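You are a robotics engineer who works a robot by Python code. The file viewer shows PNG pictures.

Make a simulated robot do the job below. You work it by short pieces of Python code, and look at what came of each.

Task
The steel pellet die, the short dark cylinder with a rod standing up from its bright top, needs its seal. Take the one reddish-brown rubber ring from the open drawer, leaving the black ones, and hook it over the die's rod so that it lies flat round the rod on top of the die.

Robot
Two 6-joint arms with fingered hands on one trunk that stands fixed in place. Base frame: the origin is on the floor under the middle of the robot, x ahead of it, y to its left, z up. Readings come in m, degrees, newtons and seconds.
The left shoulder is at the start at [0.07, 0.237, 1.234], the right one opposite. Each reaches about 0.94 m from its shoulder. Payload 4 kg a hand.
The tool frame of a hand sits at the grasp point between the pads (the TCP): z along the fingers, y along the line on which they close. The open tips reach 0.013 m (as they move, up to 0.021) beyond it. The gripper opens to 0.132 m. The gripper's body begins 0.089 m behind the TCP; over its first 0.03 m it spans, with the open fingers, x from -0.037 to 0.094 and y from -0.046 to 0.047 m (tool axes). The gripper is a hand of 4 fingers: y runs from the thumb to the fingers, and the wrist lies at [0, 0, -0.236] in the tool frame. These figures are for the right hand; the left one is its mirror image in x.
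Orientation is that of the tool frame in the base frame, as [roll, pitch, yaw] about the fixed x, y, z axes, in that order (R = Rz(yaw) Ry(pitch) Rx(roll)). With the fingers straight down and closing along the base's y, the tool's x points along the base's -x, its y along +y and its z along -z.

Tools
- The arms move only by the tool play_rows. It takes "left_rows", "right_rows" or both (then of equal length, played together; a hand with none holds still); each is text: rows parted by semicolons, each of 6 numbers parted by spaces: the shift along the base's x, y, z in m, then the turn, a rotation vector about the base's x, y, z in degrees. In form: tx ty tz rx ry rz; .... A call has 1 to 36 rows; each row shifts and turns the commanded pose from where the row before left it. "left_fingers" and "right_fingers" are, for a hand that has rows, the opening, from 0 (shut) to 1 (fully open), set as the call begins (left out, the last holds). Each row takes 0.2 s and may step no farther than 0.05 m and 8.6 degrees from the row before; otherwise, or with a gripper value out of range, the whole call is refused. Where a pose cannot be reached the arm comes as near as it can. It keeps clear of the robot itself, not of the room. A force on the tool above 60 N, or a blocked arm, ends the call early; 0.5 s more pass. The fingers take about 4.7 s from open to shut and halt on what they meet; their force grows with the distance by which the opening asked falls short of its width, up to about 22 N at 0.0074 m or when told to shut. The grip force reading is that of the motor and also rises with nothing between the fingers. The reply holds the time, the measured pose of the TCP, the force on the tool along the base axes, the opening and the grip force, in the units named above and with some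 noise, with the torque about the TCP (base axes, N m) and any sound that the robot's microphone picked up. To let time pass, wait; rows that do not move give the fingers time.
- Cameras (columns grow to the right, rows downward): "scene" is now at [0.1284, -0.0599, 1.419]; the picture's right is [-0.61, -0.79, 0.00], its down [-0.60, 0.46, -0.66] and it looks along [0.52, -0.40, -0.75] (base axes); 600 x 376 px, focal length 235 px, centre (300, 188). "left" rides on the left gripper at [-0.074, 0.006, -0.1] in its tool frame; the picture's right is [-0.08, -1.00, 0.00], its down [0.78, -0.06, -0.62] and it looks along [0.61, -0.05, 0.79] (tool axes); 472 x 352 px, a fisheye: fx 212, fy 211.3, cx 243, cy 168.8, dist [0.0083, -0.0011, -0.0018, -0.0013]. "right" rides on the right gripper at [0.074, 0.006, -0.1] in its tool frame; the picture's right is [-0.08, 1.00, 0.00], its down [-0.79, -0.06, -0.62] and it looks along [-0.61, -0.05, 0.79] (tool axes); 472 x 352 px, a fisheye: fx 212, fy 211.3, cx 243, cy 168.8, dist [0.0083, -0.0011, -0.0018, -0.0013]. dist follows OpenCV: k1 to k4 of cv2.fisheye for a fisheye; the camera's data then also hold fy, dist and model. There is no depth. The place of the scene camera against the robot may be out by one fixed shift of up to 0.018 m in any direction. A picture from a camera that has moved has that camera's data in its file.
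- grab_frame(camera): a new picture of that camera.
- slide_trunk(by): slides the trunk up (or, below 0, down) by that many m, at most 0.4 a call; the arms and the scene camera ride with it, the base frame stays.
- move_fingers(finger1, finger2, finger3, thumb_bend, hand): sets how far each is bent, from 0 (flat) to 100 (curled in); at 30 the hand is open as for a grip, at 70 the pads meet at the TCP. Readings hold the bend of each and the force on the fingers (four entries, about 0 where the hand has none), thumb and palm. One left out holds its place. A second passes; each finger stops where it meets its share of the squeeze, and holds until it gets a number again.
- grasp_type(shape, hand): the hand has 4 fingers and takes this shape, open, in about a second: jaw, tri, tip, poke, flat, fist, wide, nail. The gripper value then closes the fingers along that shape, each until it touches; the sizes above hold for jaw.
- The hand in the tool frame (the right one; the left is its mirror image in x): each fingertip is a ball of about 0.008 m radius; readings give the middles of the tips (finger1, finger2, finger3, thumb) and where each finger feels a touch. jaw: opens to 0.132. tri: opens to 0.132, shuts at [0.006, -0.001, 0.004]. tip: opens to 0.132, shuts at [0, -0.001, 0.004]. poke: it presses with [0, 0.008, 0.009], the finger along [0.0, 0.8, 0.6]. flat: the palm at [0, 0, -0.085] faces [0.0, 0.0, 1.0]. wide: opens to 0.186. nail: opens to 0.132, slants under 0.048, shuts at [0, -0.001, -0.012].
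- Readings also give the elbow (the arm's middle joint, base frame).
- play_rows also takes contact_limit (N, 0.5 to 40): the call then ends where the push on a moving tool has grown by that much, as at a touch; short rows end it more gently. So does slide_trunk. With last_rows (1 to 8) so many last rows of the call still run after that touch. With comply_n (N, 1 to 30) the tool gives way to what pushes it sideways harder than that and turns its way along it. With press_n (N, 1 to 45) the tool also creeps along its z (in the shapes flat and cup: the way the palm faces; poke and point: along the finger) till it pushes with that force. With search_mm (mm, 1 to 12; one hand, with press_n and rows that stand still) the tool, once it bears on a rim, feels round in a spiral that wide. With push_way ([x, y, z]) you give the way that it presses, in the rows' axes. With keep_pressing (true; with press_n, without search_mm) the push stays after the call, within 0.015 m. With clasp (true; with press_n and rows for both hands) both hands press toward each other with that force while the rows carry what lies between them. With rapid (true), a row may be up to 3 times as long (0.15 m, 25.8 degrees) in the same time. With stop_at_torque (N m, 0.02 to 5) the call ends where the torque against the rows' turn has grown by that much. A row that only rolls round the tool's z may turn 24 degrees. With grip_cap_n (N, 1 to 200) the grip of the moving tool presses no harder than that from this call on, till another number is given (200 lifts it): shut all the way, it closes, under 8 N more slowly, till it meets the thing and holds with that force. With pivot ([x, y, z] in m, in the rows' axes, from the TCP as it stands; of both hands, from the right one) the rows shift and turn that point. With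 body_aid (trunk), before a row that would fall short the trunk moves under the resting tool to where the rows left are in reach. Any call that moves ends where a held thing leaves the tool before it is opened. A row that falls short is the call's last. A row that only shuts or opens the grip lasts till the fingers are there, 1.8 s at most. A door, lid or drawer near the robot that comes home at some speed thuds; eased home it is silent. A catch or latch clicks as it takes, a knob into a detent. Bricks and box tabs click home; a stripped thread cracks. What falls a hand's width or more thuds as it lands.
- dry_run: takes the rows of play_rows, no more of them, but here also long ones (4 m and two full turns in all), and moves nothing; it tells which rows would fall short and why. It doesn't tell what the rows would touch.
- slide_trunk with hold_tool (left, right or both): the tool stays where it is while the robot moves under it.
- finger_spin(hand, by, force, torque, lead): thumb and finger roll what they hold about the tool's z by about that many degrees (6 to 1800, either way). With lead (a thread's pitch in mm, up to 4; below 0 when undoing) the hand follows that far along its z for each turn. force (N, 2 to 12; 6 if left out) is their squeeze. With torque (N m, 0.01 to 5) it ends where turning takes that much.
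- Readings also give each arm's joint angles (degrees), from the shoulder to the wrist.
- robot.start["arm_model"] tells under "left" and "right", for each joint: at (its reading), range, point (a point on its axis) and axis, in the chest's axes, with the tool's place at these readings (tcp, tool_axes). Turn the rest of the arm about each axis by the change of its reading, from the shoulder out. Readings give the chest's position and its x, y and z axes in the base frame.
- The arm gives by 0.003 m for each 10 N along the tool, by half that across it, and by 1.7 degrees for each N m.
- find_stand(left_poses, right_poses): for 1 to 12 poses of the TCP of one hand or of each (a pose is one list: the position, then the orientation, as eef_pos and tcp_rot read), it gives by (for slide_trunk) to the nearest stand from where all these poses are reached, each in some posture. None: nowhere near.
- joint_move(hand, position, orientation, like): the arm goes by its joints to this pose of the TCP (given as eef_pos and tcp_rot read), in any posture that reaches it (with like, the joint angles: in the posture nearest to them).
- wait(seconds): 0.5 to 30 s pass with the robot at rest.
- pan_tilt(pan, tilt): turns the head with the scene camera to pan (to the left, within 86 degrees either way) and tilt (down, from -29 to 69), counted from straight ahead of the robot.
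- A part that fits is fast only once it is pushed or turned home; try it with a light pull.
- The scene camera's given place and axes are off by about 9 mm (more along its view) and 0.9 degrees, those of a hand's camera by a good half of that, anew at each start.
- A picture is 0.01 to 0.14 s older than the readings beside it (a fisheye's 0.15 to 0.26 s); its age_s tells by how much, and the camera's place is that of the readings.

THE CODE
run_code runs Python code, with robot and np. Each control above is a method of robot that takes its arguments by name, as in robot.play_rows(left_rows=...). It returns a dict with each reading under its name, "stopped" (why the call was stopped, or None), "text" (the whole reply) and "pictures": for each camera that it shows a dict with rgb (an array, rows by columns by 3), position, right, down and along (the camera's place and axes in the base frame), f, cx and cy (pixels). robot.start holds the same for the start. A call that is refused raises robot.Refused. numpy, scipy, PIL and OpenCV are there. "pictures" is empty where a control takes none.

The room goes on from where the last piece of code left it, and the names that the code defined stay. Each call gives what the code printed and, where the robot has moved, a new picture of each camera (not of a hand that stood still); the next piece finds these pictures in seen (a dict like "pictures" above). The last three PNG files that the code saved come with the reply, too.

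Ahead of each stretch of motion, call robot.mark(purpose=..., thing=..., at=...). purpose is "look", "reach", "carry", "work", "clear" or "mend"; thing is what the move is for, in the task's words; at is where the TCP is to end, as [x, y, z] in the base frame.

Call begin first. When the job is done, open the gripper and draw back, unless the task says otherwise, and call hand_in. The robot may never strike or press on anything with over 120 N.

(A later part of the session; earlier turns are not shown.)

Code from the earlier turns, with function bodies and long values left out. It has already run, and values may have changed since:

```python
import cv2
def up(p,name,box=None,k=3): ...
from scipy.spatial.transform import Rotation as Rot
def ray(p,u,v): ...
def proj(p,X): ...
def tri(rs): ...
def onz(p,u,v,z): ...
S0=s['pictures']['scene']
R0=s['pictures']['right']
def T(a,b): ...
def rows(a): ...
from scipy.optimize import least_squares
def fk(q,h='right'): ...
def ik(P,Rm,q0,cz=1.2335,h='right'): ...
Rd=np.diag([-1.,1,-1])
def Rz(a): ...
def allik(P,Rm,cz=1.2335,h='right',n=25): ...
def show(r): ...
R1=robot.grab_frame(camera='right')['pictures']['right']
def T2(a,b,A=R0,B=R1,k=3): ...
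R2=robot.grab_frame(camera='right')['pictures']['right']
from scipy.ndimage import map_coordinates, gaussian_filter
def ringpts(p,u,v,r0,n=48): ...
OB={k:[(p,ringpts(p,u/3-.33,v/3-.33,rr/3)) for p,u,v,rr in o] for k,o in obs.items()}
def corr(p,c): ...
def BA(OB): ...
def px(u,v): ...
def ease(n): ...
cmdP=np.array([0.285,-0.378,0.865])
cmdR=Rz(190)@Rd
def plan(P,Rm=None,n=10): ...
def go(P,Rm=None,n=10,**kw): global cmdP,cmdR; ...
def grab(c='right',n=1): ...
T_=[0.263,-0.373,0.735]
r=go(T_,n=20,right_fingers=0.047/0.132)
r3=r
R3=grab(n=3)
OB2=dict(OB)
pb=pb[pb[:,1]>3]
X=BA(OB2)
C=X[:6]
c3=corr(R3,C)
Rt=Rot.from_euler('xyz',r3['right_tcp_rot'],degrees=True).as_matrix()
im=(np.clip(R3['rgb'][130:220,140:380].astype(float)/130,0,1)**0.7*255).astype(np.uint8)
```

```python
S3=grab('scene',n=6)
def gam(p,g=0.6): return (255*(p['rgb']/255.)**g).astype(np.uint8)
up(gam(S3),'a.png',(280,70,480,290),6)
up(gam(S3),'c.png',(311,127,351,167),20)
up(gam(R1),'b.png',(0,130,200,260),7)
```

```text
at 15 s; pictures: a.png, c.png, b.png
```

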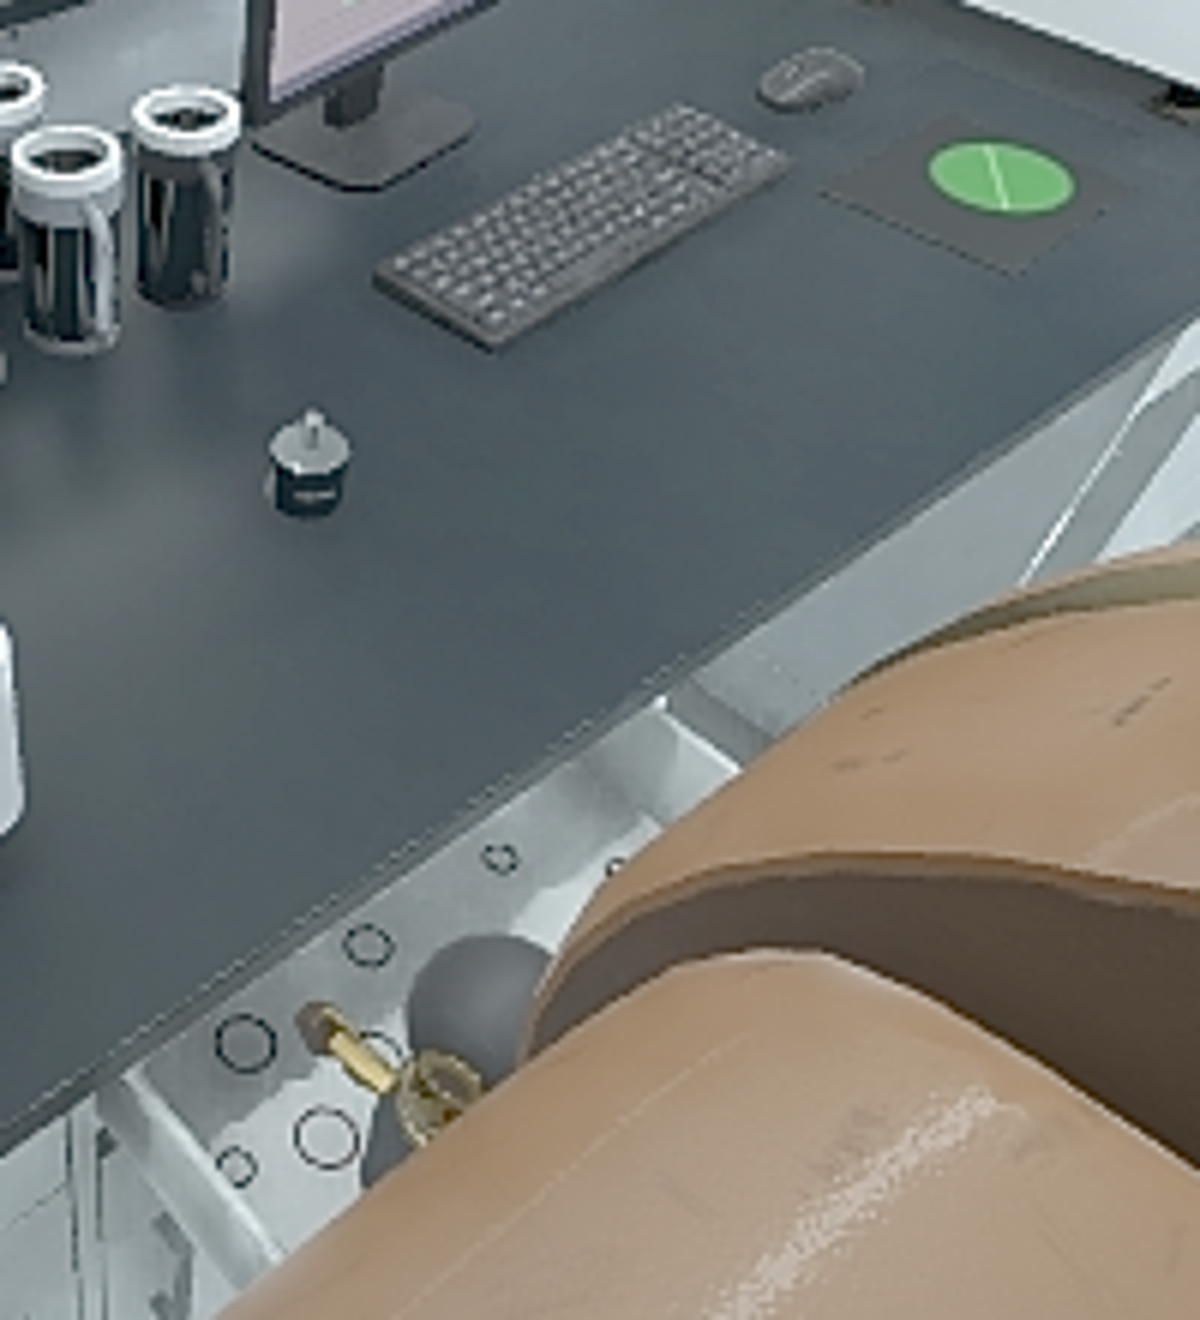

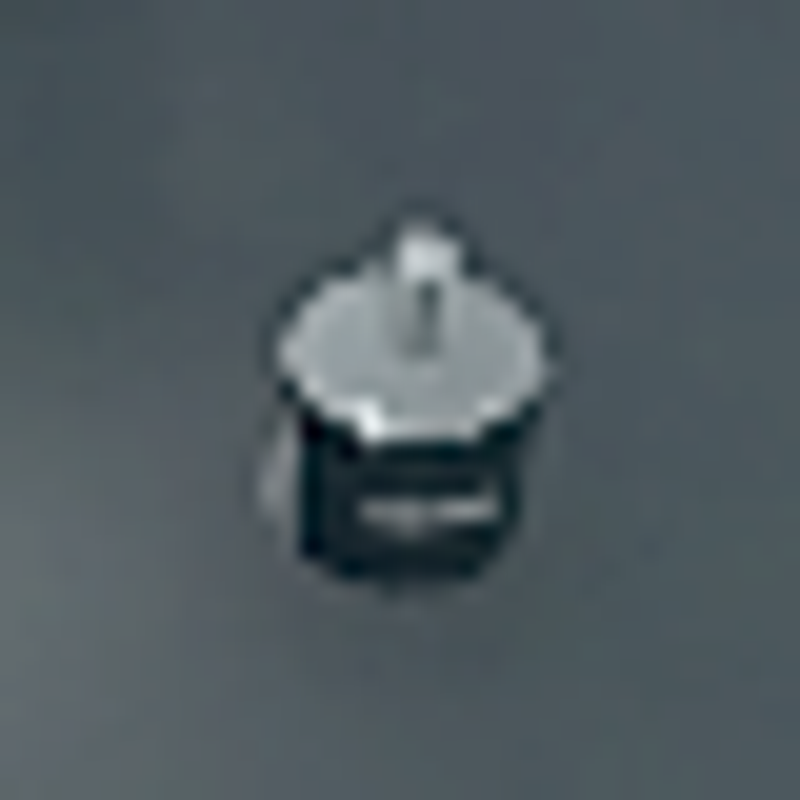

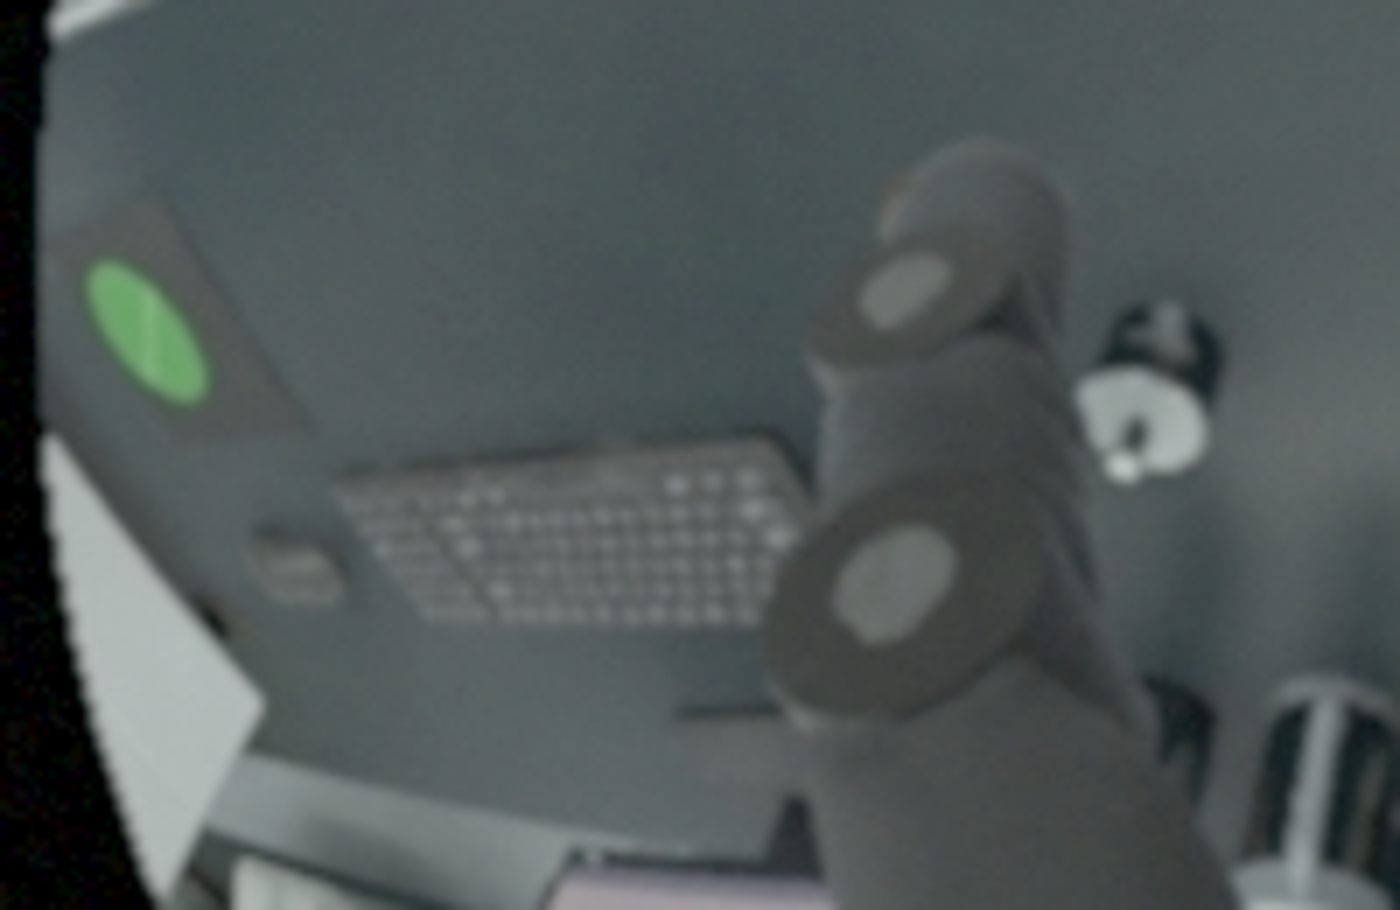

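```python
c0,c1,c2,c3=[corr(p,C) for p in (R0,R1,R2,R3)]
s3=lambda u,v:(280+u/6-.5,70+v/6-.5); r1=lambda u,v:(u/7-.5,130+v/7-.5); s0=lambda u,v:(u/2.5-.5,v/2.5-.5)
zr=X[6]; RP={k:np.r_[X[7+3*j:9+3*j],zr] for j,k in enumerate(OB2)}
known=[(S3,s3(236,1166),RP['a']),(S3,s3(326,1138),RP['brown2']),(S3,s3(499,858),RP['e']),
 (S0,s0(864,583),RP['b']),(S0,s0(922,542),RP['c']),(S0,s0(976,503),RP['d']),(S0,s0(921,496),RP['e'])]
free={'green':[(S3,s3(1001,177)),(S0,s0(1139,203)),(c1,r1(147,333))],
'pad':[(S3,s3(820,190)),(c1,r1(318,432)),(c0,px(103,622))],
'kbd':[(S3,s3(495,342)),(c1,r1(762,440))],
'dietop':[(S3,(311+414/20-.5,127+352/20-.5)),(c1,r1(1142,420))],
'rodtop':[(S3,(311+427/20-.5,127+254/20-.5)),(c1,r1(1124,466))],
'jar':[(S3,s3(66,153)),(c1,px(652,804)),(c0,px(646,888)),(S0,s0(725,179))]}
def f(x):
    res=[x[:3]/0.01,x[3:6]/np.radians(0.6)]
    for p,uv,P in known: res.append((proj(corr(p,x[:6]),P)-uv)/0.5)
    for j,k in enumerate(free):
        for p,uv in free[k]:
            res.append((proj(p if p.get('model')=='fisheye' else corr(p,x[:6]),x[6+3*j:9+3*j])-uv)/0.5)
    return np.concatenate(res)
x0=np.r_[np.zeros(6),np.concatenate([tri([ray(p,*uv) for p,uv in v])[0] for v in free.values()])]
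o=least_squares(f,x0,x_scale=0.01,loss='soft_l1'); CS=o.x[:6]; print(o.cost,CS[:3],np.degrees(CS[3:]),o.fun.round(1))
for j,k in enumerate(free): print(k,o.x[6+3*j:9+3*j])
cs=corr(S3,CS)
for z in (0.81,0.83,0.85):
    print(z,'top',[onz(cs,*s3(*q),z)[:2] for q in [(150,1025),(500,787)]],'low',[onz(cs,*s3(*q),z)[:2] for q in [(150,1057),(500,810)]],'hand',[onz(c0,*px(*q),z)[:2] for q in [(600,278),(800,263)]],[onz(c1,*px(*q),z)[:2] for q in [(600,240),(800,226)]])
```

```text
56.56967584427924 [-0.0033  0.0043  0.0236] [-0.5266  0.7127 -1.1994] [-0.3  0.4  2.4 -0.9  1.2 -2.  -2.4 -0.6  0.8  5.7 -0.3 -0.9  0.2 -0.5
  0.6  0.2  0.7  0.   0.6 -0.7 -0.4  0.6  1.5  0.5  0.1  2.3 -0.2  0.4
 -0.4  0.4  0.  -0.1 -0.1 -0.5  0.1 -0.4 -0.3 -1.4  0.1 -0.7 -0.2 -1.9
  0.1 -0.8 -1.4 15.1 -0.2  0.1 -0.7 24.5 -0.   0.9]
green [ 0.6084 -1.435   0.8633]
pad [ 0.6951 -1.2881  0.8581]
kbd [ 0.7479 -0.9371  0.8099]
dietop [ 0.6768 -0.6514  0.8792]
rodtop [ 0.6788 -0.6528  0.9039]
jar [ 0.7329 -0.4821  1.0915]
0.81 top [array([ 0.4156, -0.3114]), array([ 0.4159, -0.587 ])] low [array([ 0.4006, -0.2998]), array([ 0.4035, -0.5738])] hand [array([ 0.4038, -0.4825]), array([ 0.405 , -0.3551])] [array([ 0.4016, -0.4986]), array([ 0.4043, -0.3437])]
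0.83 top [array([ 0.4076, -0.3042]), array([ 0.4079, -0.5719])] low [array([ 0.3931, -0.293 ]), array([ 0.3959, -0.559 ])] hand [array([ 0.3979, -0.4778]), array([ 0.399 , -0.3568])] [array([ 0.397 , -0.4941]), array([ 0.3996, -0.3455])]
0.85 top [array([ 0.3996, -0.297 ]), array([ 0.3998, -0.5567])] low [array([ 0.3855, -0.2861]), array([ 0.3882, -0.5442])] hand [array([ 0.392, -0.473]), array([ 0.393 , -0.3586])] [array([ 0.3925, -0.4896]), array([ 0.3949, -0.3474])]
at 15 s; pictures: none, as the robot has not moved
```

```python
free['jar']=[(S3,s3(66,153)),(c1,px(556,800)),(S0,s0(725,179))]
x0=np.r_[np.zeros(6),np.concatenate([tri([ray(p,*uv) for p,uv in v])[0] for v in free.values()])]
o=least_squares(f,x0,x_scale=0.01,loss='soft_l1'); CS=o.x[:6]; print(o.cost,CS[:3],np.degrees(CS[3:]),o.fun.round(1))
for j,k in enumerate(free): print(k,o.x[6+3*j:9+3*j])
cs=corr(S3,CS)
for z in (0.83,0.85):
    print(z,'top',[onz(cs,*s3(*q),z)[:2] for q in [(150,1025),(500,787)]],'low',[onz(cs,*s3(*q),z)[:2] for q in [(150,1057),(500,810)]])
def Ryaw(a): return Rz(180+a)@Rd
a=plan([0.333,-0.3944,0.705],Ryaw(-90),20)
print(robot.dry_run(right_rows=rows(a))['text'])
P=cmdP.copy();Rm=cmdR.copy()
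for w in a:
    P=P+w[:3];Rm=Rot.from_rotvec(np.radians(w[3:])).as_matrix()@Rm
    print(P,'cam',P+Rm@[0.094,0.02,-0.09],'f3',P+Rm@[-0.023,0.102,-0.011],'f1',P+Rm@[0.023,0.102,-0.011],'th',P+Rm@[0,-0.075,-0.04])
```

```text
9.944240044710567 [ 0.0087 -0.0016  0.0109] [-0.5808 -0.0848 -0.4447] [ 0.9 -0.2  1.1 -1.  -0.1 -0.7 -1.  -0.6  1.9  5.4  0.1 -0.8 -0.  -0.1
 -0.   0.3 -0.  -0.2  0.  -0.3 -0.3  0.2  0.8  0.1  0.2  0.3 -0.9 -0.1
 -0.5 -0.  -0.2 -0.3  0.   0.1 -0.   0.1 -0.  -0.   0.  -0.  -0.1 -0.2
  0.  -0.2 -0.3 -0.4  0.   0.5  0.5  1.1]
green [ 0.6065 -1.4386  0.8584]
pad [ 0.6915 -1.2816  0.8608]
kbd [ 0.7335 -0.9195  0.8264]
dietop [ 0.6667 -0.6441  0.8917]
rodtop [ 0.6677 -0.6449  0.9164]
jar [ 0.9489 -0.6409  0.9889]
0.83 top [array([ 0.4094, -0.3052]), array([ 0.4077, -0.5747])] low [array([ 0.3946, -0.2938]), array([ 0.3956, -0.5617])]
0.85 top [array([ 0.4012, -0.2984]), array([ 0.3996, -0.56  ])] low [array([ 0.3869, -0.2873]), array([ 0.3878, -0.5474])]
every row is in reach
right fingertips at the last pose, as now bent (base frame): [[0.231, -0.417, 0.717], [0.302, -0.394, 0.716], [0.231, -0.371, 0.716], [0.366, -0.394, 0.717]]
[ 0.2635 -0.3732  0.7348] cam [ 0.3595 -0.3777  0.8248] f3 [ 0.2572 -0.4775  0.7458] f1 [ 0.3026 -0.4701  0.7458] th [ 0.2514 -0.2991  0.7748]
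[ 0.265  -0.3736  0.7342] cam [ 0.3607 -0.3817  0.8242] f3 [ 0.2549 -0.4777  0.7452] f1 [ 0.3006 -0.4719  0.7452] th [ 0.2556 -0.2992  0.7742]
[ 0.2673 -0.3743  0.7332] cam [ 0.3624 -0.3878  0.8232] f3 [ 0.2513 -0.4776  0.7442] f1 [ 0.2972 -0.4745  0.7442] th [ 0.2621 -0.2995  0.7732]
[ 0.2703 -0.3752  0.7319] cam [ 0.3641 -0.3959  0.8219] f3 [ 0.2466 -0.4771  0.7429] f1 [ 0.2926 -0.4774  0.7429] th [ 0.2708 -0.3002  0.7719]
[ 0.2739 -0.3763  0.7303] cam [ 0.3655 -0.4055  0.8203] f3 [ 0.2411 -0.4756  0.7413] f1 [ 0.2868 -0.4801  0.7413] th [ 0.2813 -0.3017  0.7703]
[ 0.2781 -0.3776  0.7285] cam [ 0.3662 -0.4161  0.8185] f3 [ 0.2351 -0.4729  0.7395] f1 [ 0.2801 -0.4822  0.7395] th [ 0.2932 -0.3042  0.7685]
[ 0.2827 -0.379   0.7265] cam [ 0.3658 -0.4274  0.8165] f3 [ 0.2291 -0.4688  0.7375] f1 [ 0.2728 -0.4831  0.7375] th [ 0.3061 -0.3078  0.7665]
[ 0.2876 -0.3805  0.7244] cam [ 0.3642 -0.4387  0.8144] f3 [ 0.2234 -0.463   0.7354] f1 [ 0.265  -0.4826  0.7354] th [ 0.3196 -0.3127  0.7644]
[ 0.2928 -0.3821  0.7222] cam [ 0.3613 -0.4495  0.8122] f3 [ 0.2185 -0.4557  0.7332] f1 [ 0.2573 -0.4805  0.7332] th [ 0.3331 -0.3189  0.7622]
[ 0.298  -0.3837  0.72  ] cam [ 0.3572 -0.4594  0.81  ] f3 [ 0.2148 -0.4471  0.731 ] f1 [ 0.2501 -0.4766  0.731 ] th [ 0.3462 -0.3262  0.76  ]
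[ 0.3032 -0.3853  0.7178] cam [ 0.352  -0.4681  0.8078] f3 [ 0.2125 -0.4373  0.7288] f1 [ 0.2436 -0.4712  0.7288] th [ 0.3585 -0.3346  0.7578]
[ 0.3084 -0.3869  0.7156] cam [ 0.3462 -0.4752  0.8056] f3 [ 0.2118 -0.4269  0.7266] f1 [ 0.2383 -0.4645  0.7266] th [ 0.3696 -0.3436  0.7556]
[ 0.3133 -0.3884  0.7135] cam [ 0.34   -0.4807  0.8035] f3 [ 0.2125 -0.4163  0.7245] f1 [ 0.2342 -0.4568  0.7245] th [ 0.3794 -0.353   0.7535]
[ 0.3179 -0.3898  0.7115] cam [ 0.3339 -0.4845  0.8015] f3 [ 0.2146 -0.4059  0.7225] f1 [ 0.2315 -0.4487  0.7225] th [ 0.3876 -0.3622  0.7515]
[ 0.3221 -0.3911  0.7097] cam [ 0.3281 -0.487   0.7997] f3 [ 0.2176 -0.3964  0.7207] f1 [ 0.23   -0.4407  0.7207] th [ 0.3943 -0.3709  0.7497]
[ 0.3257 -0.3922  0.7081] cam [ 0.323  -0.4882  0.7981] f3 [ 0.2212 -0.388   0.7191] f1 [ 0.2295 -0.4332  0.7191] th [ 0.3995 -0.3786  0.7481]
[ 0.3287 -0.3931  0.7068] cam [ 0.3188 -0.4887  0.7968] f3 [ 0.2249 -0.381   0.7178] f1 [ 0.2298 -0.4268  0.7178] th [ 0.4033 -0.3852  0.7468]
[ 0.331  -0.3938  0.7058] cam [ 0.3157 -0.4887  0.7958] f3 [ 0.228  -0.3758  0.7168] f1 [ 0.2303 -0.4218  0.7168] th [ 0.406  -0.3901  0.7458]
[ 0.3325 -0.3942  0.7052] cam [ 0.3137 -0.4885  0.7952] f3 [ 0.2302 -0.3725  0.7162] f1 [ 0.2308 -0.4185  0.7162] th [ 0.4075 -0.3933  0.7452]
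[ 0.333  -0.3944  0.705 ] cam [ 0.313  -0.4884  0.795 ] f3 [ 0.231  -0.3714  0.716 ] f1 [ 0.231  -0.4174  0.716 ] th [ 0.408  -0.3944  0.745 ]
at 15 s; pictures: scene
```

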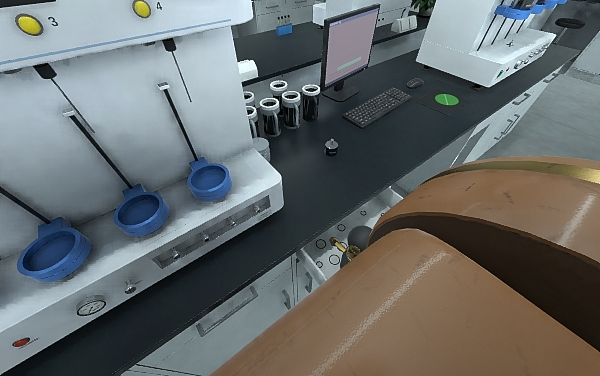

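```python
Pt=np.array(r3['right_eef_pos'])
for nm,q in dict(knuckle=(345,660),outer=(292,690),dist=(468,517),nailT=(615,480),nailF=(920,466)).items():
    o_,d_=ray(c3,*px(*q)); o_=Rt.T@(o_-Pt); d_=Rt.T@d_; xx=0.011 if 'nail' not in nm else 0.004
    print(nm,o_+d_*(xx-o_[0])/d_[0])
def plan2(P,Rm,n,sp=(0,1),sz=(0,1),sr=(0,1)):
    t=np.linspace(0,1,n+1)
    def e(s_): u=np.clip((t-s_[0])/(s_[1]-s_[0]),0,1); return np.diff(3*u**2-2*u**3)
    d=np.array(P)-cmdP; rv=np.degrees(Rot.from_matrix(Rm@cmdR.T).as_rotvec())
    return [np.r_[d[:2]*a,d[2]*b,rv*c] for a,b,c in zip(e(sp),e(sz),e(sr))]
def sweep(a):
    P=cmdP.copy();Rm=cmdR.copy()
    for w in a:
        P=P+w[:3];Rm=Rot.from_rotvec(np.radians(w[3:])).as_matrix()@Rm
        print(P.round(3),'cam',(P+Rm@[0.094,-0.008,-0.09]).round(3),'f3',(P+Rm@[-0.023,0.102,-0.011]).round(3),'th',(P+Rm@[0,-0.072,-0.05]).round(3))
def play(a,**kw):
    global cmdP,cmdR
    r=robot.play_rows(right_rows=rows(a),**kw)
    for w in a:
        w=np.array(w,float); cmdP=cmdP+w[:3];cmdR=Rot.from_rotvec(np.radians(w[3:])).as_matrix()@cmdR
    if r['stopped'] is not None or 'press_n' in kw: cmdP=np.array(r['right_eef_pos'])
    show(r); return r
RG=Ryaw(-68)
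a=plan2([0.3345,-0.3945,0.692],RG,16,sp=(0,0.92))
sweep(a); print(robot.dry_run(right_rows=rows(a))['text'])
```

```text
knuckle [ 0.011  -0.059  -0.0529]
outer [ 0.011  -0.0663 -0.0589]
dist [ 0.011  -0.0487 -0.0219]
nailT [ 0.004  -0.0268 -0.0043]
nailF [ 0.004   0.0299 -0.0058]
[ 0.264 -0.373  0.735] cam [ 0.355 -0.35   0.825] f3 [ 0.257 -0.478  0.746] th [ 0.253 -0.302  0.785]
[ 0.267 -0.374  0.733] cam [ 0.359 -0.355  0.823] f3 [ 0.256 -0.478  0.744] th [ 0.258 -0.303  0.783]
[ 0.271 -0.375  0.731] cam [ 0.364 -0.363  0.821] f3 [ 0.253 -0.478  0.742] th [ 0.267 -0.303  0.781]
[ 0.276 -0.377  0.728] cam [ 0.37  -0.372  0.818] f3 [ 0.249 -0.478  0.739] th [ 0.279 -0.305  0.778]
[ 0.282 -0.379  0.725] cam [ 0.376 -0.384  0.815] f3 [ 0.245 -0.477  0.736] th [ 0.292 -0.307  0.775]
[ 0.289 -0.381  0.721] cam [ 0.382 -0.397  0.811] f3 [ 0.241 -0.474  0.732] th [ 0.307 -0.311  0.771]
[ 0.296 -0.383  0.718] cam [ 0.386 -0.41   0.808] f3 [ 0.237 -0.469  0.729] th [ 0.323 -0.316  0.768]
[ 0.303 -0.385  0.713] cam [ 0.389 -0.424  0.803] f3 [ 0.234 -0.463  0.724] th [ 0.338 -0.322  0.763]
[ 0.311 -0.387  0.709] cam [ 0.391 -0.436  0.799] f3 [ 0.232 -0.456  0.72 ] th [ 0.353 -0.329  0.759]
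[ 0.317 -0.389  0.706] cam [ 0.391 -0.448  0.796] f3 [ 0.23  -0.448  0.717] th [ 0.367 -0.337  0.756]
[ 0.323 -0.391  0.702] cam [ 0.39  -0.458  0.792] f3 [ 0.23  -0.439  0.713] th [ 0.378 -0.345  0.752]
[ 0.328 -0.393  0.699] cam [ 0.388 -0.466  0.789] f3 [ 0.231 -0.431  0.71 ] th [ 0.388 -0.352  0.749]
[ 0.332 -0.394  0.696] cam [ 0.385 -0.472  0.786] f3 [ 0.232 -0.423  0.707] th [ 0.395 -0.359  0.746]
[ 0.334 -0.394  0.694] cam [ 0.381 -0.476  0.784] f3 [ 0.232 -0.417  0.705] th [ 0.399 -0.364  0.744]
[ 0.334 -0.394  0.692] cam [ 0.378 -0.478  0.782] f3 [ 0.232 -0.413  0.703] th [ 0.401 -0.367  0.742]
[ 0.334 -0.394  0.692] cam [ 0.377 -0.479  0.782] f3 [ 0.231 -0.411  0.703] th [ 0.401 -0.368  0.742]
every row is in reach
right fingertips at the last pose, as now bent (base frame): [[0.249, -0.454, 0.704], [0.306, -0.406, 0.703], [0.232, -0.411, 0.703], [0.366, -0.382, 0.704]]
at 15 s; pictures: scene
```

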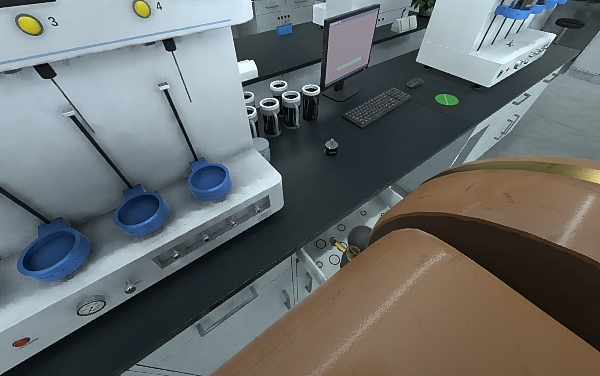

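```python
a=plan2([0.3345,-0.3945,0.692],RG,16,sp=(0,1),sz=(0.25,1))
robot.mark(purpose="reach",thing="reddish-brown rubber ring",at=[0.335,-0.3945,0.672])
r=play(a,contact_limit=8); r4=r
R4=grab(n=3); up(R4,'b.png',k=3)
```

```text
stopped None t 19.5
   right_eef_pos [0.3352, -0.3947, 0.6916]
   right_tcp_rot [-179.7, -0.2, -67.8]
   right_ft_force [0.8, -0.2, 0.3]
   right_wrist_torque [0.01, -0.02, -0.02]
   right_opening 0.0482
   right_grip_force 0.2
   right_shape nail
   right_bend [1.0, 60.0, 1.0, 42.0]
   right_finger forces [0.0, 0.1, 0.0, 0.0, 0.0, 0.0]
   right_fingertips [[0.0229, 0.1012, -0.0123], [0.0004, 0.0308, -0.011], [-0.0227, 0.1025, -0.011], [-0.0008, -0.0328, -0.0111]]
   right_joint angles [-17.4, 27.1, 0.0, 97.3, -153.8, 78.9, -18.8]
   right_elbow [0.0047, -0.4018, 1.0195]
   chest position [0.0007, -0.0005, 1.3343]
at 20 s; pictures: scene, right, b.png
```

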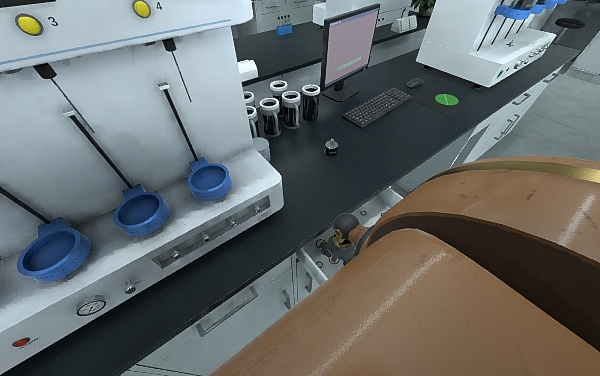

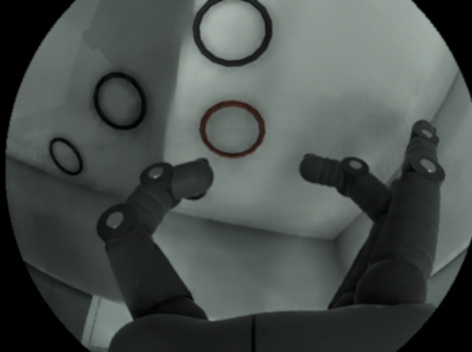

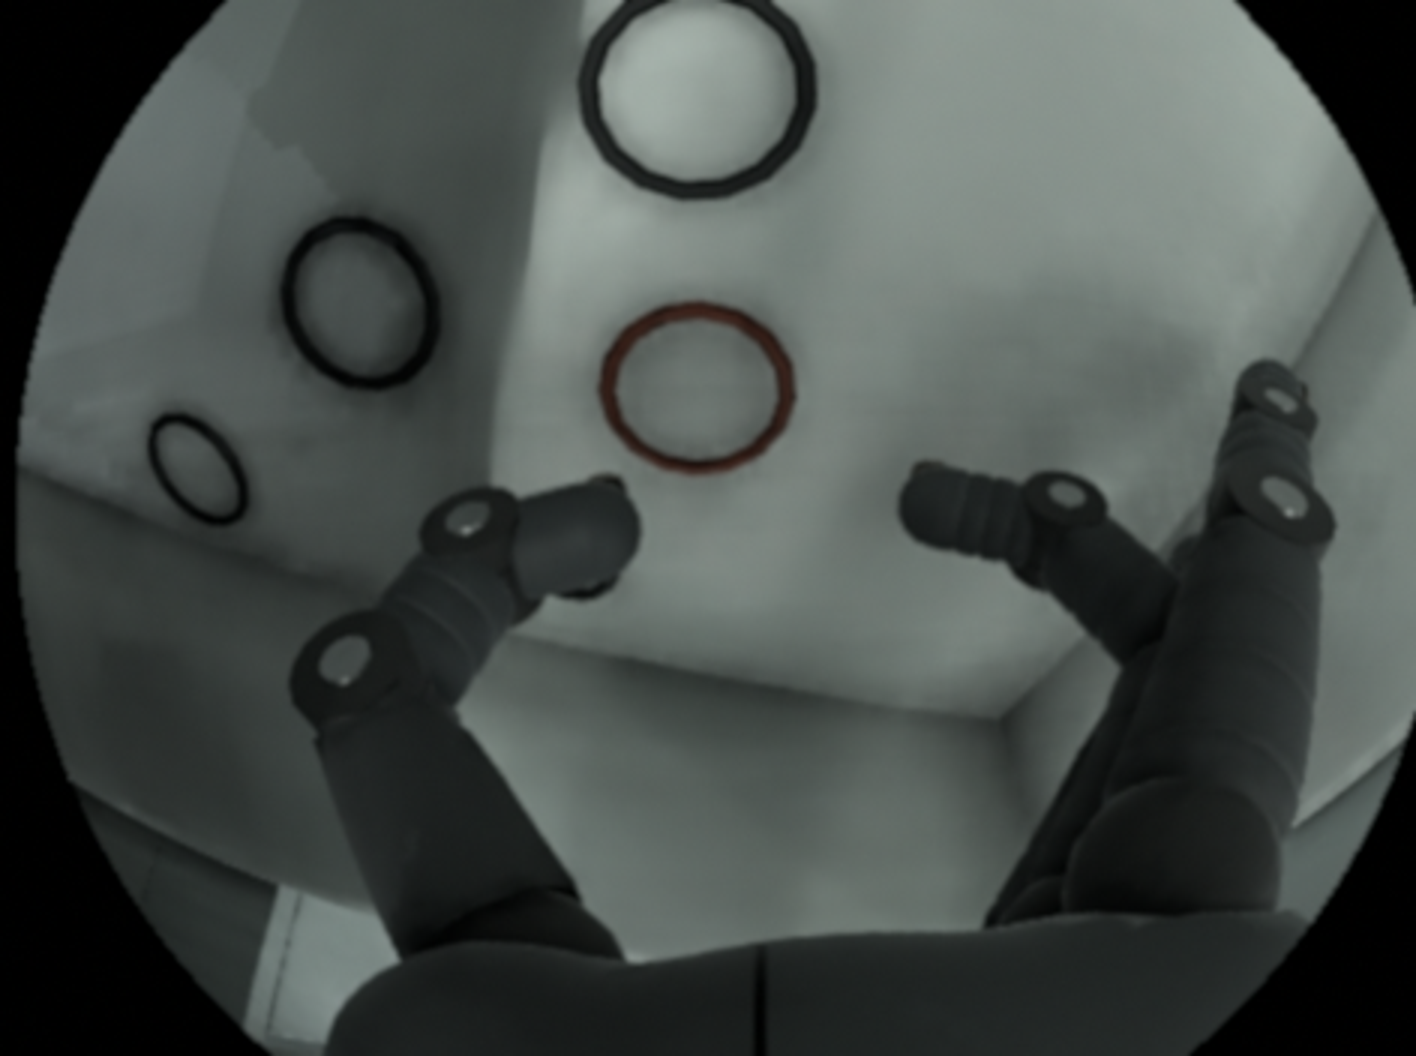

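```python
OB3=dict(OB2)
pb=ringpts(R4,232,30,35); pb=pb[pb[:,1]>4]
OB3['b']=OB2['b']+[(R4,pb)]
OB3['brown3']=[(R4,ringpts(R4,232,129,28))]
pf=ringpts(R0,243,82,7.3); pf=pf[pf[:,1]<85]
OB3['f']=[(R4,ringpts(R4,120,100.5,25)),(R0,pf)]
X=BA(OB3); C=X[:6]
def tcp(r): return np.array(r['right_eef_pos']),Rot.from_euler('xyz',r['right_tcp_rot'],degrees=True).as_matrix()
P4,Rt4=tcp(r4); c4=corr(R4,C)
print(Rt4.T@(R4['position']-P4),Rt4.T@(c4['position']-P4), Rt.T@(R3['position']-Pt))
for t in r4['right_fingertips']: print(proj(c4,P4+Rt4@t)*3+1)
for i in range(4):
    p=grab(); pts=ringpts(p,232,129,28); print(cv2.fitEllipse(pts.astype(np.float32)),p['position'])
```

```text
cost 667.7887457042128 cam [-0.0064  0.0017  0.0017] [-0.4497 -0.0122  0.0773] sd [0.0005 0.0019 0.0024] [0.0925 0.1985 0.2325] z 0.6723608169274581 0.003061595281612594
brown [ 0.2632 -0.3714  0.0187] [0.0004 0.0004 0.0001]
a [ 0.3683 -0.3409  0.0107] [0.0005 0.0004 0.0001]
b [ 0.3694 -0.4584  0.0185] [0.0004 0.0005 0.0001]
c [ 0.3665 -0.5767  0.0146] [0.001  0.0006 0.0001]
d [ 0.366  -0.7022  0.0104] [0.0016 0.0007 0.0001]
e [ 0.4285 -0.6433  0.0104] [0.0013 0.0009 0.0001]
brown2 [ 0.3367 -0.3937  0.0188] [0.0004 0.0004 0.0001]
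brown3 [ 0.3521 -0.3989  0.0192] [0.0003 0.0004 0.0001]
f [ 0.4303 -0.3996  0.0192] [0.0005 0.0007 0.0001]
[ 0.0741  0.0047 -0.0999] [ 0.0723 -0.0018 -0.0995] [ 0.0741  0.0057 -0.0997]
[1265.5707  395.4939]
[936.9928 501.5779]
[1197.2481  559.3426]
[592.8944 528.7411]
((231.0455322265625, 128.81484985351562), (54.08375930786133, 61.229698181152344), 68.13322448730469) [ 0.3582 -0.465   0.7917]
((230.99826049804688, 128.807861328125), (54.07196044921875, 61.21469497680664), 68.24368286132812) [ 0.3582 -0.465   0.7917]
((231.039306640625, 128.80691528320312), (54.09551239013672, 61.21708297729492), 68.03086853027344) [ 0.3582 -0.465   0.7917]
((231.0307159423828, 128.8162384033203), (54.080379486083984, 61.2520866394043), 68.17353057861328) [ 0.3582 -0.465   0.7917]
at 20 s; pictures: none, as the robot has not moved
```

```python
def ringedges(p,u,v,r0,n=48,w=7):
    g=p['rgb'][:,:,1].astype(float); pts=ringpts(p,u,v,r0,n); (u,v),_,_=cv2.fitEllipse(pts.astype(np.float32))
    I=[];O=[]
    for q in pts:
        d=q-[u,v]; r_=np.linalg.norm(d); d/=r_; rr=np.arange(r_-w,r_+w,0.05)
        xs,ys=u+rr*d[0],v+rr*d[1]
        if ys.min()<0: continue
        val=map_coordinates(g,[ys,xs],order=1); i=val.argmin()
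        hi=(val[0]+val[i])/2; ho=(val[-1]+val[i])/2
        a_=np.where(val<hi)[0]; b_=np.where(val<ho)[0]
        if len(a_)==0 or len(b_)==0 or min(val[0],val[-1])<val[i]+15: continue
        I.append([xs[a_[0]],ys[a_[0]]]); O.append([xs[b_[-1]],ys[b_[-1]]])
    return np.array(I),np.array(O)
mid=lambda *a,**k: np.mean(ringedges(*a,**k),0)
OB4=dict(OB)
OB4['b']=OB['b']+[(R3,mid(R3,375,11,21,w=5)),(R4,mid(R4,232,30,35,w=9))]
OB4['brown2']=[(R3,mid(R3,291,29,25))]
OB4['brown3']=[(R4,mid(R4,232,129,28))]
X=BA(OB4); C=X[:6]; c4=corr(R4,C)
def circ(P):
    o=least_squares(lambda x:np.linalg.norm(P[:,:2]-x[:2],axis=1)-x[2],np.r_[P[:,:2].mean(0),0.02],x_scale=0.01); return o.x,o.fun.std()
for e_ in ringedges(R4,232,129,28): print(circ(np.array([onz(c4,*q,X[6]) for q in e_])))
for t in r4['right_fingertips']: print(proj(c4,P4+Rt4@t)*3+1)
print(cmdP,P4)
```

```text
cost 177.1005927860868 cam [-0.0066  0.0015  0.0015] [-0.5275 -0.0516  0.21  ] sd [0.0005 0.0019 0.0024] [0.0944 0.1996 0.2331] z 0.6738219140380959 0.003078176679332354
brown [ 0.2637 -0.3713  0.0186] [0.0004 0.0004 0.0001]
a [ 0.3685 -0.3412  0.0106] [0.0005 0.0004 0.0001]
b [ 0.3694 -0.4582  0.0188] [0.0004 0.0005 0.0001]
c [ 0.3661 -0.5763  0.0146] [0.001  0.0006 0.0001]
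d [ 0.3654 -0.7015  0.0104] [0.0016 0.0008 0.0001]
e [ 0.4278 -0.6428  0.0104] [0.0013 0.0009 0.0001]
brown2 [ 0.3369 -0.3944  0.0187] [0.0004 0.0004 0.0001]
brown3 [ 0.3521 -0.3993  0.0187] [0.0003 0.0004 0.0001]
(array([ 0.3519, -0.3991,  0.0168]), np.float64(0.00012396413781646685))
(array([ 0.3519, -0.3991,  0.0206]), np.float64(0.00012742152880591026))
[1265.826   394.7485]
[938.1819 501.2954]
[1197.844   558.2535]
[594.8062 529.1739]
[ 0.3345 -0.3945  0.692 ] [ 0.3352 -0.3947  0.6916]
at 20 s; pictures: none, as the robot has not moved
```

```python
RG=Ryaw(-78)
G=np.array([0.352,-0.3992,0.678])+RG@[0,0.001,0]-[0.0005,-0.0002,0]
a=plan2(G,RG,7,sp=(0,0.75),sz=(0.1,1),sr=(0,0.75))
robot.mark(purpose="reach",thing="reddish-brown rubber ring",at=[0.351,-0.399,0.671])
r=play(a,contact_limit=5); r5=r
R5=grab(n=3); up(R5,'b.png',k=3)
P5,Rt5=tcp(r5); c5=corr(R5,C); uv=proj(c5,[0.352,-0.3992,X[6]]); print(uv)
for z in (0.671,0.674,0.677):
    cc=circ(np.array([onz(c5,*q,z) for q in mid(R5,*uv,30)])); print(z,cc,Rt5.T@(np.r_[cc[0][:2],z]-P5))
```

```text
stopped None t 21.4
   right_eef_pos [0.3501, -0.3988, 0.6775]
   right_tcp_rot [-180.0, -0.2, -77.8]
   right_ft_force [-0.3, -0.2, -0.3]
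   right_wrist_torque [0.03, -0.01, -0.03]
   right_opening 0.0482
   right_grip_force 0.0
   right_shape nail
   right_bend [1.0, 60.0, 1.0, 42.0]
   right_finger forces [0.1, 0.0, 0.1, 0.1, 0.0, 0.1]
   right_fingertips [[0.0229, 0.1012, -0.0123], [0.0004, 0.0308, -0.011], [-0.0227, 0.1025, -0.011], [-0.0008, -0.0328, -0.0111]]
   right_joint angles [-14.1, 25.6, 0.0, 92.4, -154.7, 78.0, -11.2]
   right_elbow [0.0208, -0.3924, 1.0125]
   chest position [0.0007, -0.0006, 1.3343]
[254.5823 154.7834]
0.671 (array([ 0.3516, -0.3962,  0.0192]), np.float64(0.00010582789281018683)) [-0.0022 -0.002   0.0065]
0.674 (array([ 0.3521, -0.3983,  0.0186]), np.float64(0.00010281998284834082)) [-0.0001 -0.002   0.0035]
0.677 (array([ 0.3526, -0.4004,  0.0181]), np.float64(9.981207288648711e-05)) [ 0.0021 -0.0021  0.0005]
at 21 s; pictures: scene, right, b.png
```

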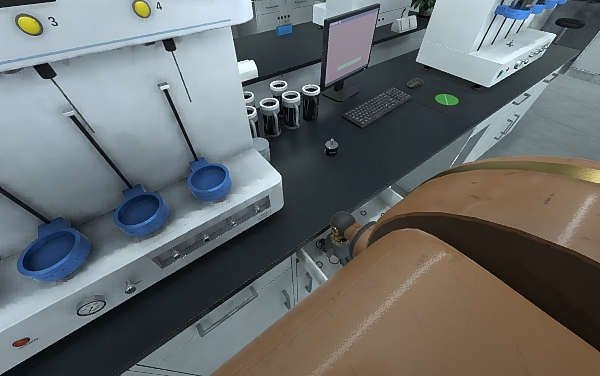

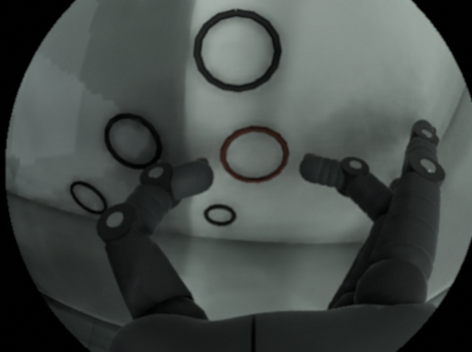

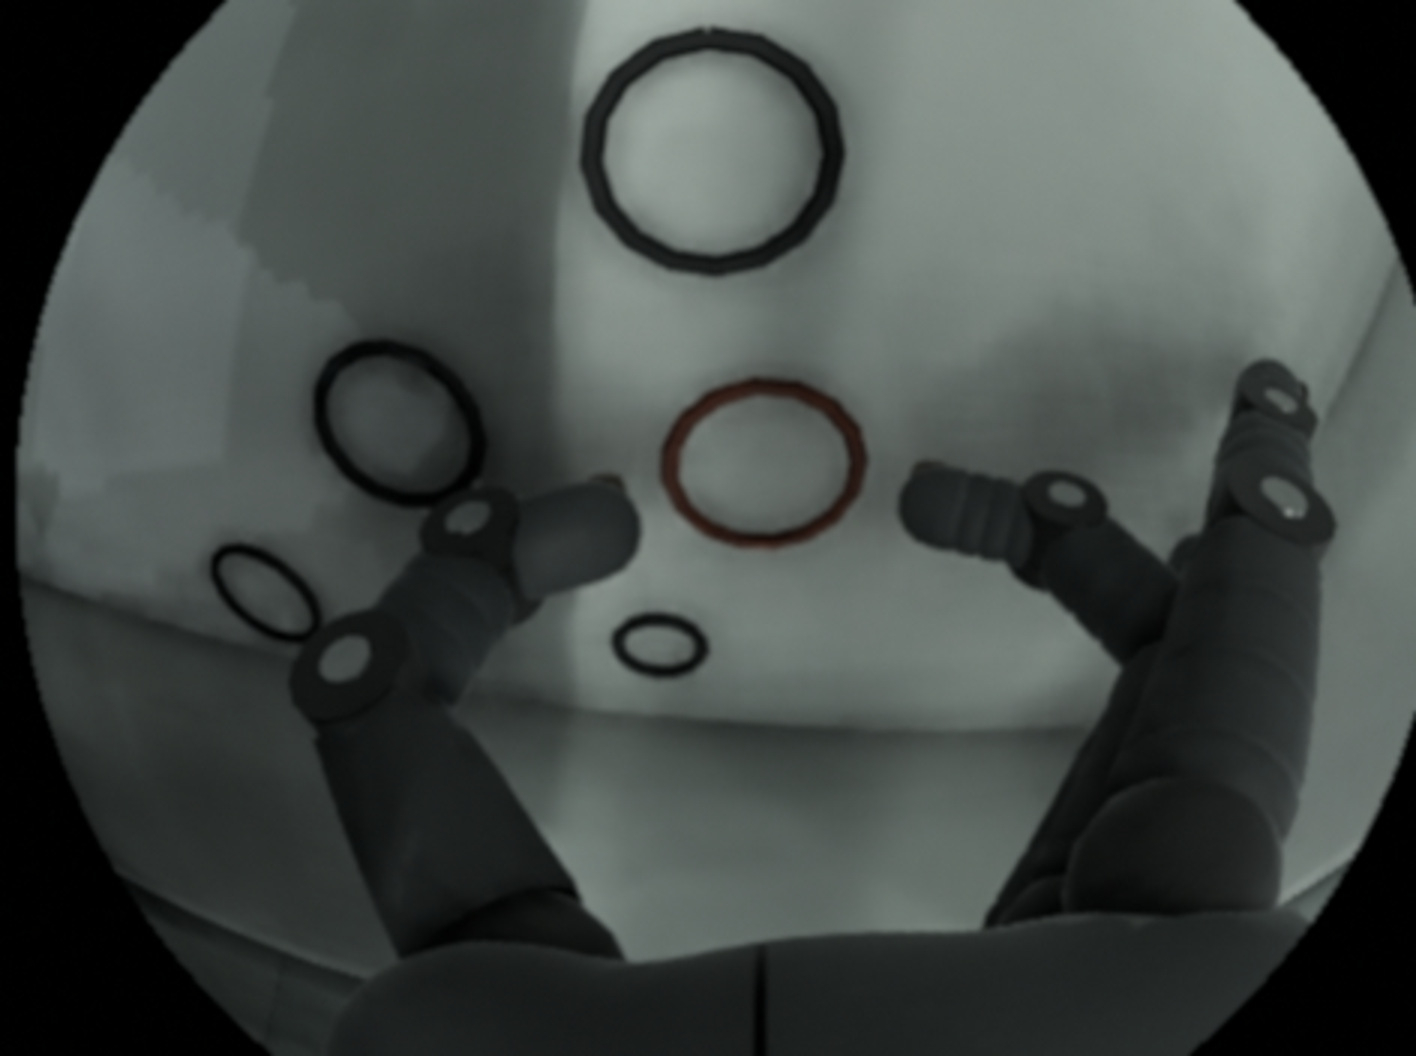

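```python
robot.mark(purpose="reach",thing="reddish-brown rubber ring",at=[0.351,-0.399,0.669])
a=[[0.0008,0.0002,0,0,0,0]]+[[0]*6]*5
r=play(a,press_n=3); r6=r; print(r['text'])
R6=grab(n=2); up(R6,'b.png',(130,100,380,230),6)
P6,Rt6=tcp(r6); c6=corr(R6,C); uv=proj(c6,[0.352,-0.3992,X[6]]); print(uv)
for z in (0.671,0.674,0.677):
    cc=circ(np.array([onz(c6,*q,z) for q in mid(R6,*uv,30)])); print(z,cc,Rt6.T@(np.r_[cc[0][:2],z]-P6))
```

```text
stopped None t 22.9
   right_eef_pos [0.3526, -0.3985, 0.6723]
   right_tcp_rot [-179.9, -0.1, -77.8]
   right_ft_force [0.2, -0.4, -0.1]
   right_mean force [-0.08, -0.13, -0.24]
   right_wrist_torque [0.03, 0.0, 0.02]
   right_opening 0.0482
   right_grip_force 0.0
   right_shape nail
   right_bend [1.0, 60.0, 1.0, 42.0]
   right_finger forces [0.0, 0.0, 0.0, 0.0, 0.2, 0.0]
   right_fingertips [[0.0229, 0.1012, -0.0123], [0.0004, 0.0308, -0.011], [-0.0227, 0.1025, -0.011], [-0.0008, -0.0328, -0.0111]]
   right_joint angles [-13.6, 25.0, 0.0, 91.1, -155.2, 77.4, -11.7]
   right_elbow [0.0239, -0.3887, 1.0118]
   chest position [0.0007, -0.0005, 1.3343]
clock: 22.9
left_eef_pos: [0.4352, 0.3696, 1.2277]
left_tcp_rot: [180.0, -0.1, 180.0]
left_ft_force: [0.3, 0.0, -1.1]
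left_mean force: [-0.2, 0.07, 0.01]
left_wrist_torque: [0.02, 0.03, 0.02]
left_opening: 0.1318
left_grip_force: 0.0
left_shape: jaw
left_bend: [30.0, 30.0, 30.0, 30.0]
left_finger forces: [0.1, 0.1, 0.0, 0.0, 0.0, 0.0]
left_fingertips: [[-0.0231, 0.0734, 0.005], [-0.0001, 0.0737, 0.0049], [0.0236, 0.0734, 0.0051], [0.0001, -0.076, 0.0035]]
left_joint angles: [-7.3, 142.9, 0.0, 118.9, -43.5, 60.5, -70.4]
left_elbow: [0.1389, 0.4532, 1.6117]
right_eef_pos: [0.3526, -0.3985, 0.6723]
right_tcp_rot: [-179.9, -0.1, -77.8]
right_ft_force: [0.2, -0.4, -0.1]
right_mean force: [-0.08, -0.13, -0.24]
right_wrist_torque: [0.03, 0.0, 0.02]
right_opening: 0.0482
right_grip_force: 0.0
right_shape: nail
right_bend: [1.0, 60.0, 1.0, 42.0]
right_finger forces: [0.0, 0.0, 0.0, 0.0, 0.2, 0.0]
right_fingertips: [[0.0229, 0.1012, -0.0123], [0.0004, 0.0308, -0.011], [-0.0227, 0.1025, -0.011], [-0.0008, -0.0328, -0.0111]]
right_joint angles: [-13.6, 25.0, 0.0, 91.1, -155.2, 77.4, -11.7]
right_elbow: [0.0239, -0.3887, 1.0118]
right joints allow a turn about the tool's z of: [180.0, -160.0]
trunk travel left (down, up): [-0.816, 0.124]
chest position: [0.0007, -0.0005, 1.3343]
chest axes: [[1.0, -0.0001, -0.0002], [0.0001, 1.0, 0.0], [0.0002, 0.0, 1.0]]
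head pan, tilt: [-37.5, 48.8]
[256.8875 156.1886]
0.671 (array([ 0.3509, -0.3939,  0.0193]), np.float64(0.00011540827578635768)) [-0.0048  0.0007  0.0013]
0.674 (array([ 0.3514, -0.3961,  0.0187]), np.float64(0.00011197565115926976)) [-0.0026  0.0007 -0.0017]
0.677 (array([ 0.3519, -0.3983,  0.0181]), np.float64(0.0001085430265321861)) [-0.0003  0.0006 -0.0047]
at 23 s; pictures: scene, right, b.png
```

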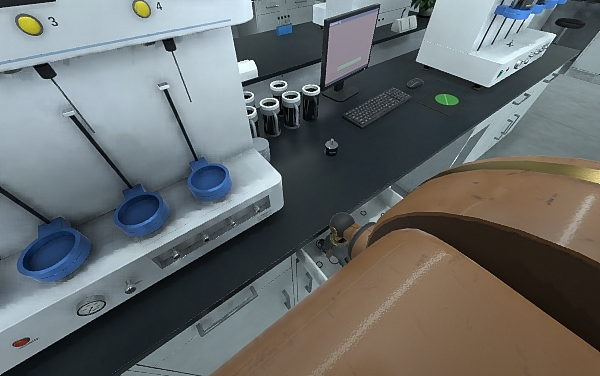

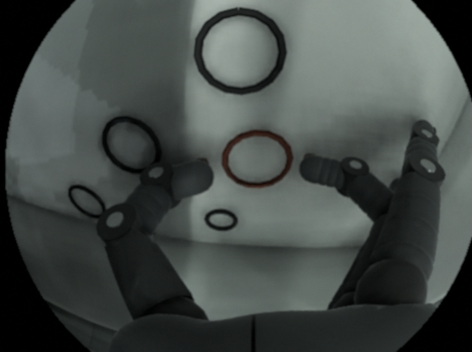

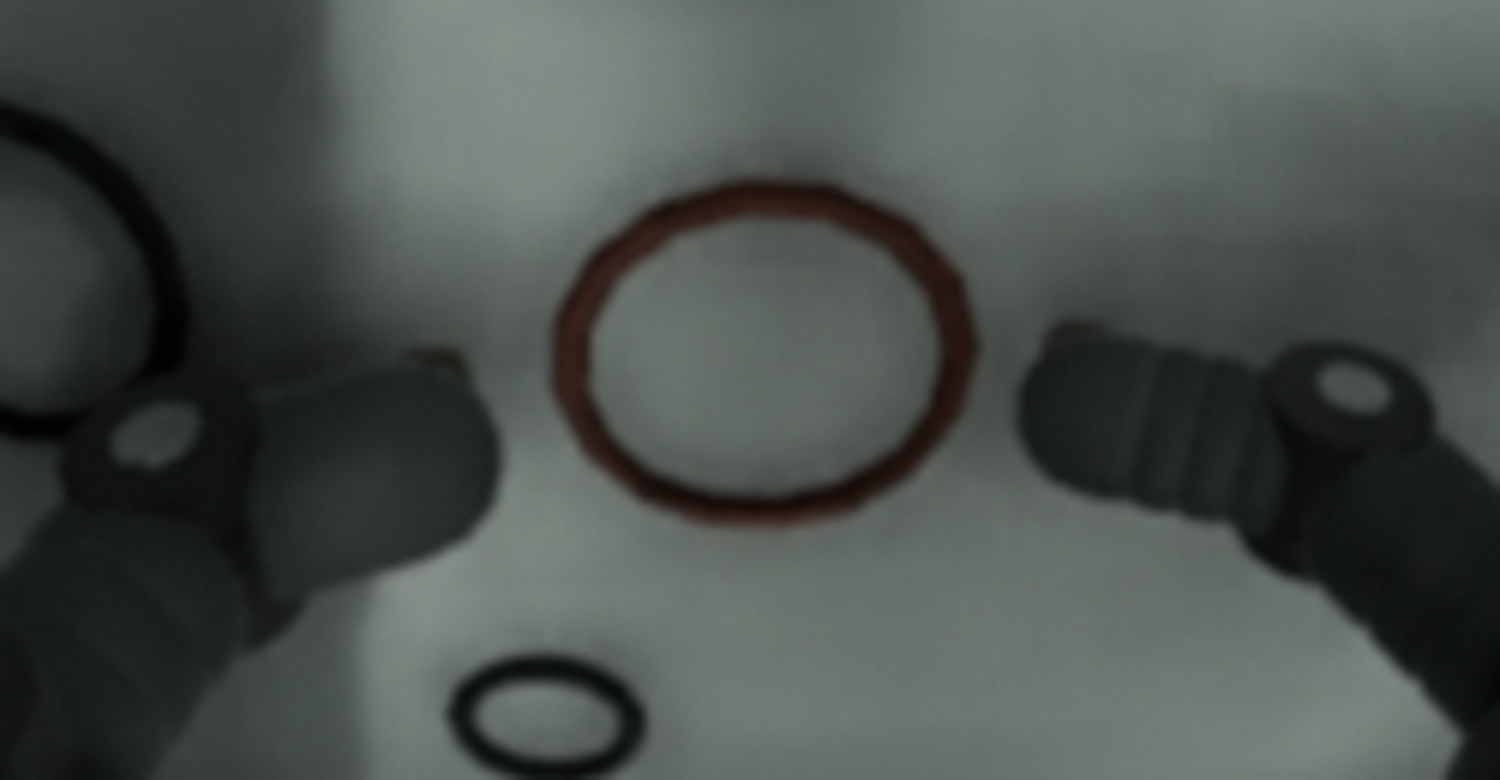

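```python
M=Rt.T@np.array([R3['right'],R3['down'],R3['along']]).T
M0=np.array([[-0.0779,0.997,0],[-0.7853,-0.0608,-0.6162],[-0.6143,-0.048,0.7876]]).T; print(M.T)
TC=dict(R3); TC['position']=np.array([0.074,0.0055,-0.0997]); TC['right'],TC['down'],TC['along']=M0.T; TC=corr(TC,C)
for t in r6['right_fingertips']: print((proj(TC,t)-[130,100]+.5)*6)
g=robot.grab_frame(camera='right'); print(g.get('right_eef_pos'),g.get('right_tcp_rot'),g.get('right_ft_force'),g.get('right_finger forces'),g['clock']); R6b=g['pictures']['right']
def intool(p,uv,rad=0.0187,r0=30):
    m=mid(p,*uv,r0)
    o=least_squares(lambda x:np.linalg.norm(np.array([onz(TC,*q,x[2]) for q in m])[:,:2]-x[:2],axis=1)-rad,[0,0,0.001],x_scale=0.01,loss='soft_l1',f_scale=0.0003)
    return o.x
print(intool(R4,(232,129)),intool(R5,(254,154)),intool(R6,(257,158)),intool(R6b,(257,158)))
print(R5['position'],R6['position'],R6b['position'])
```

```text
[[-0.077   0.997  -0.0017]
 [-0.7855 -0.0616 -0.6159]
 [-0.6141 -0.046   0.7878]]
[1752.371  191.604]
[1093.0536  404.5574]
[1615.8901  519.7049]
[405.0498 459.1601]
Traceback (most recent call last):
  File "code25", line 6, in <module>
    g=robot.grab_frame(camera='right'); print(g.get('right_eef_pos'),g.get('right_tcp_rot'),g.get('right_ft_force'),g.get('right_finger forces'),g['clock']); R6b=g['pictures']['right']
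                                                                                                                                                 ~^^^^^^^^^
KeyError: 'clock'
at 23 s; pictures: none, as the robot has not moved
```

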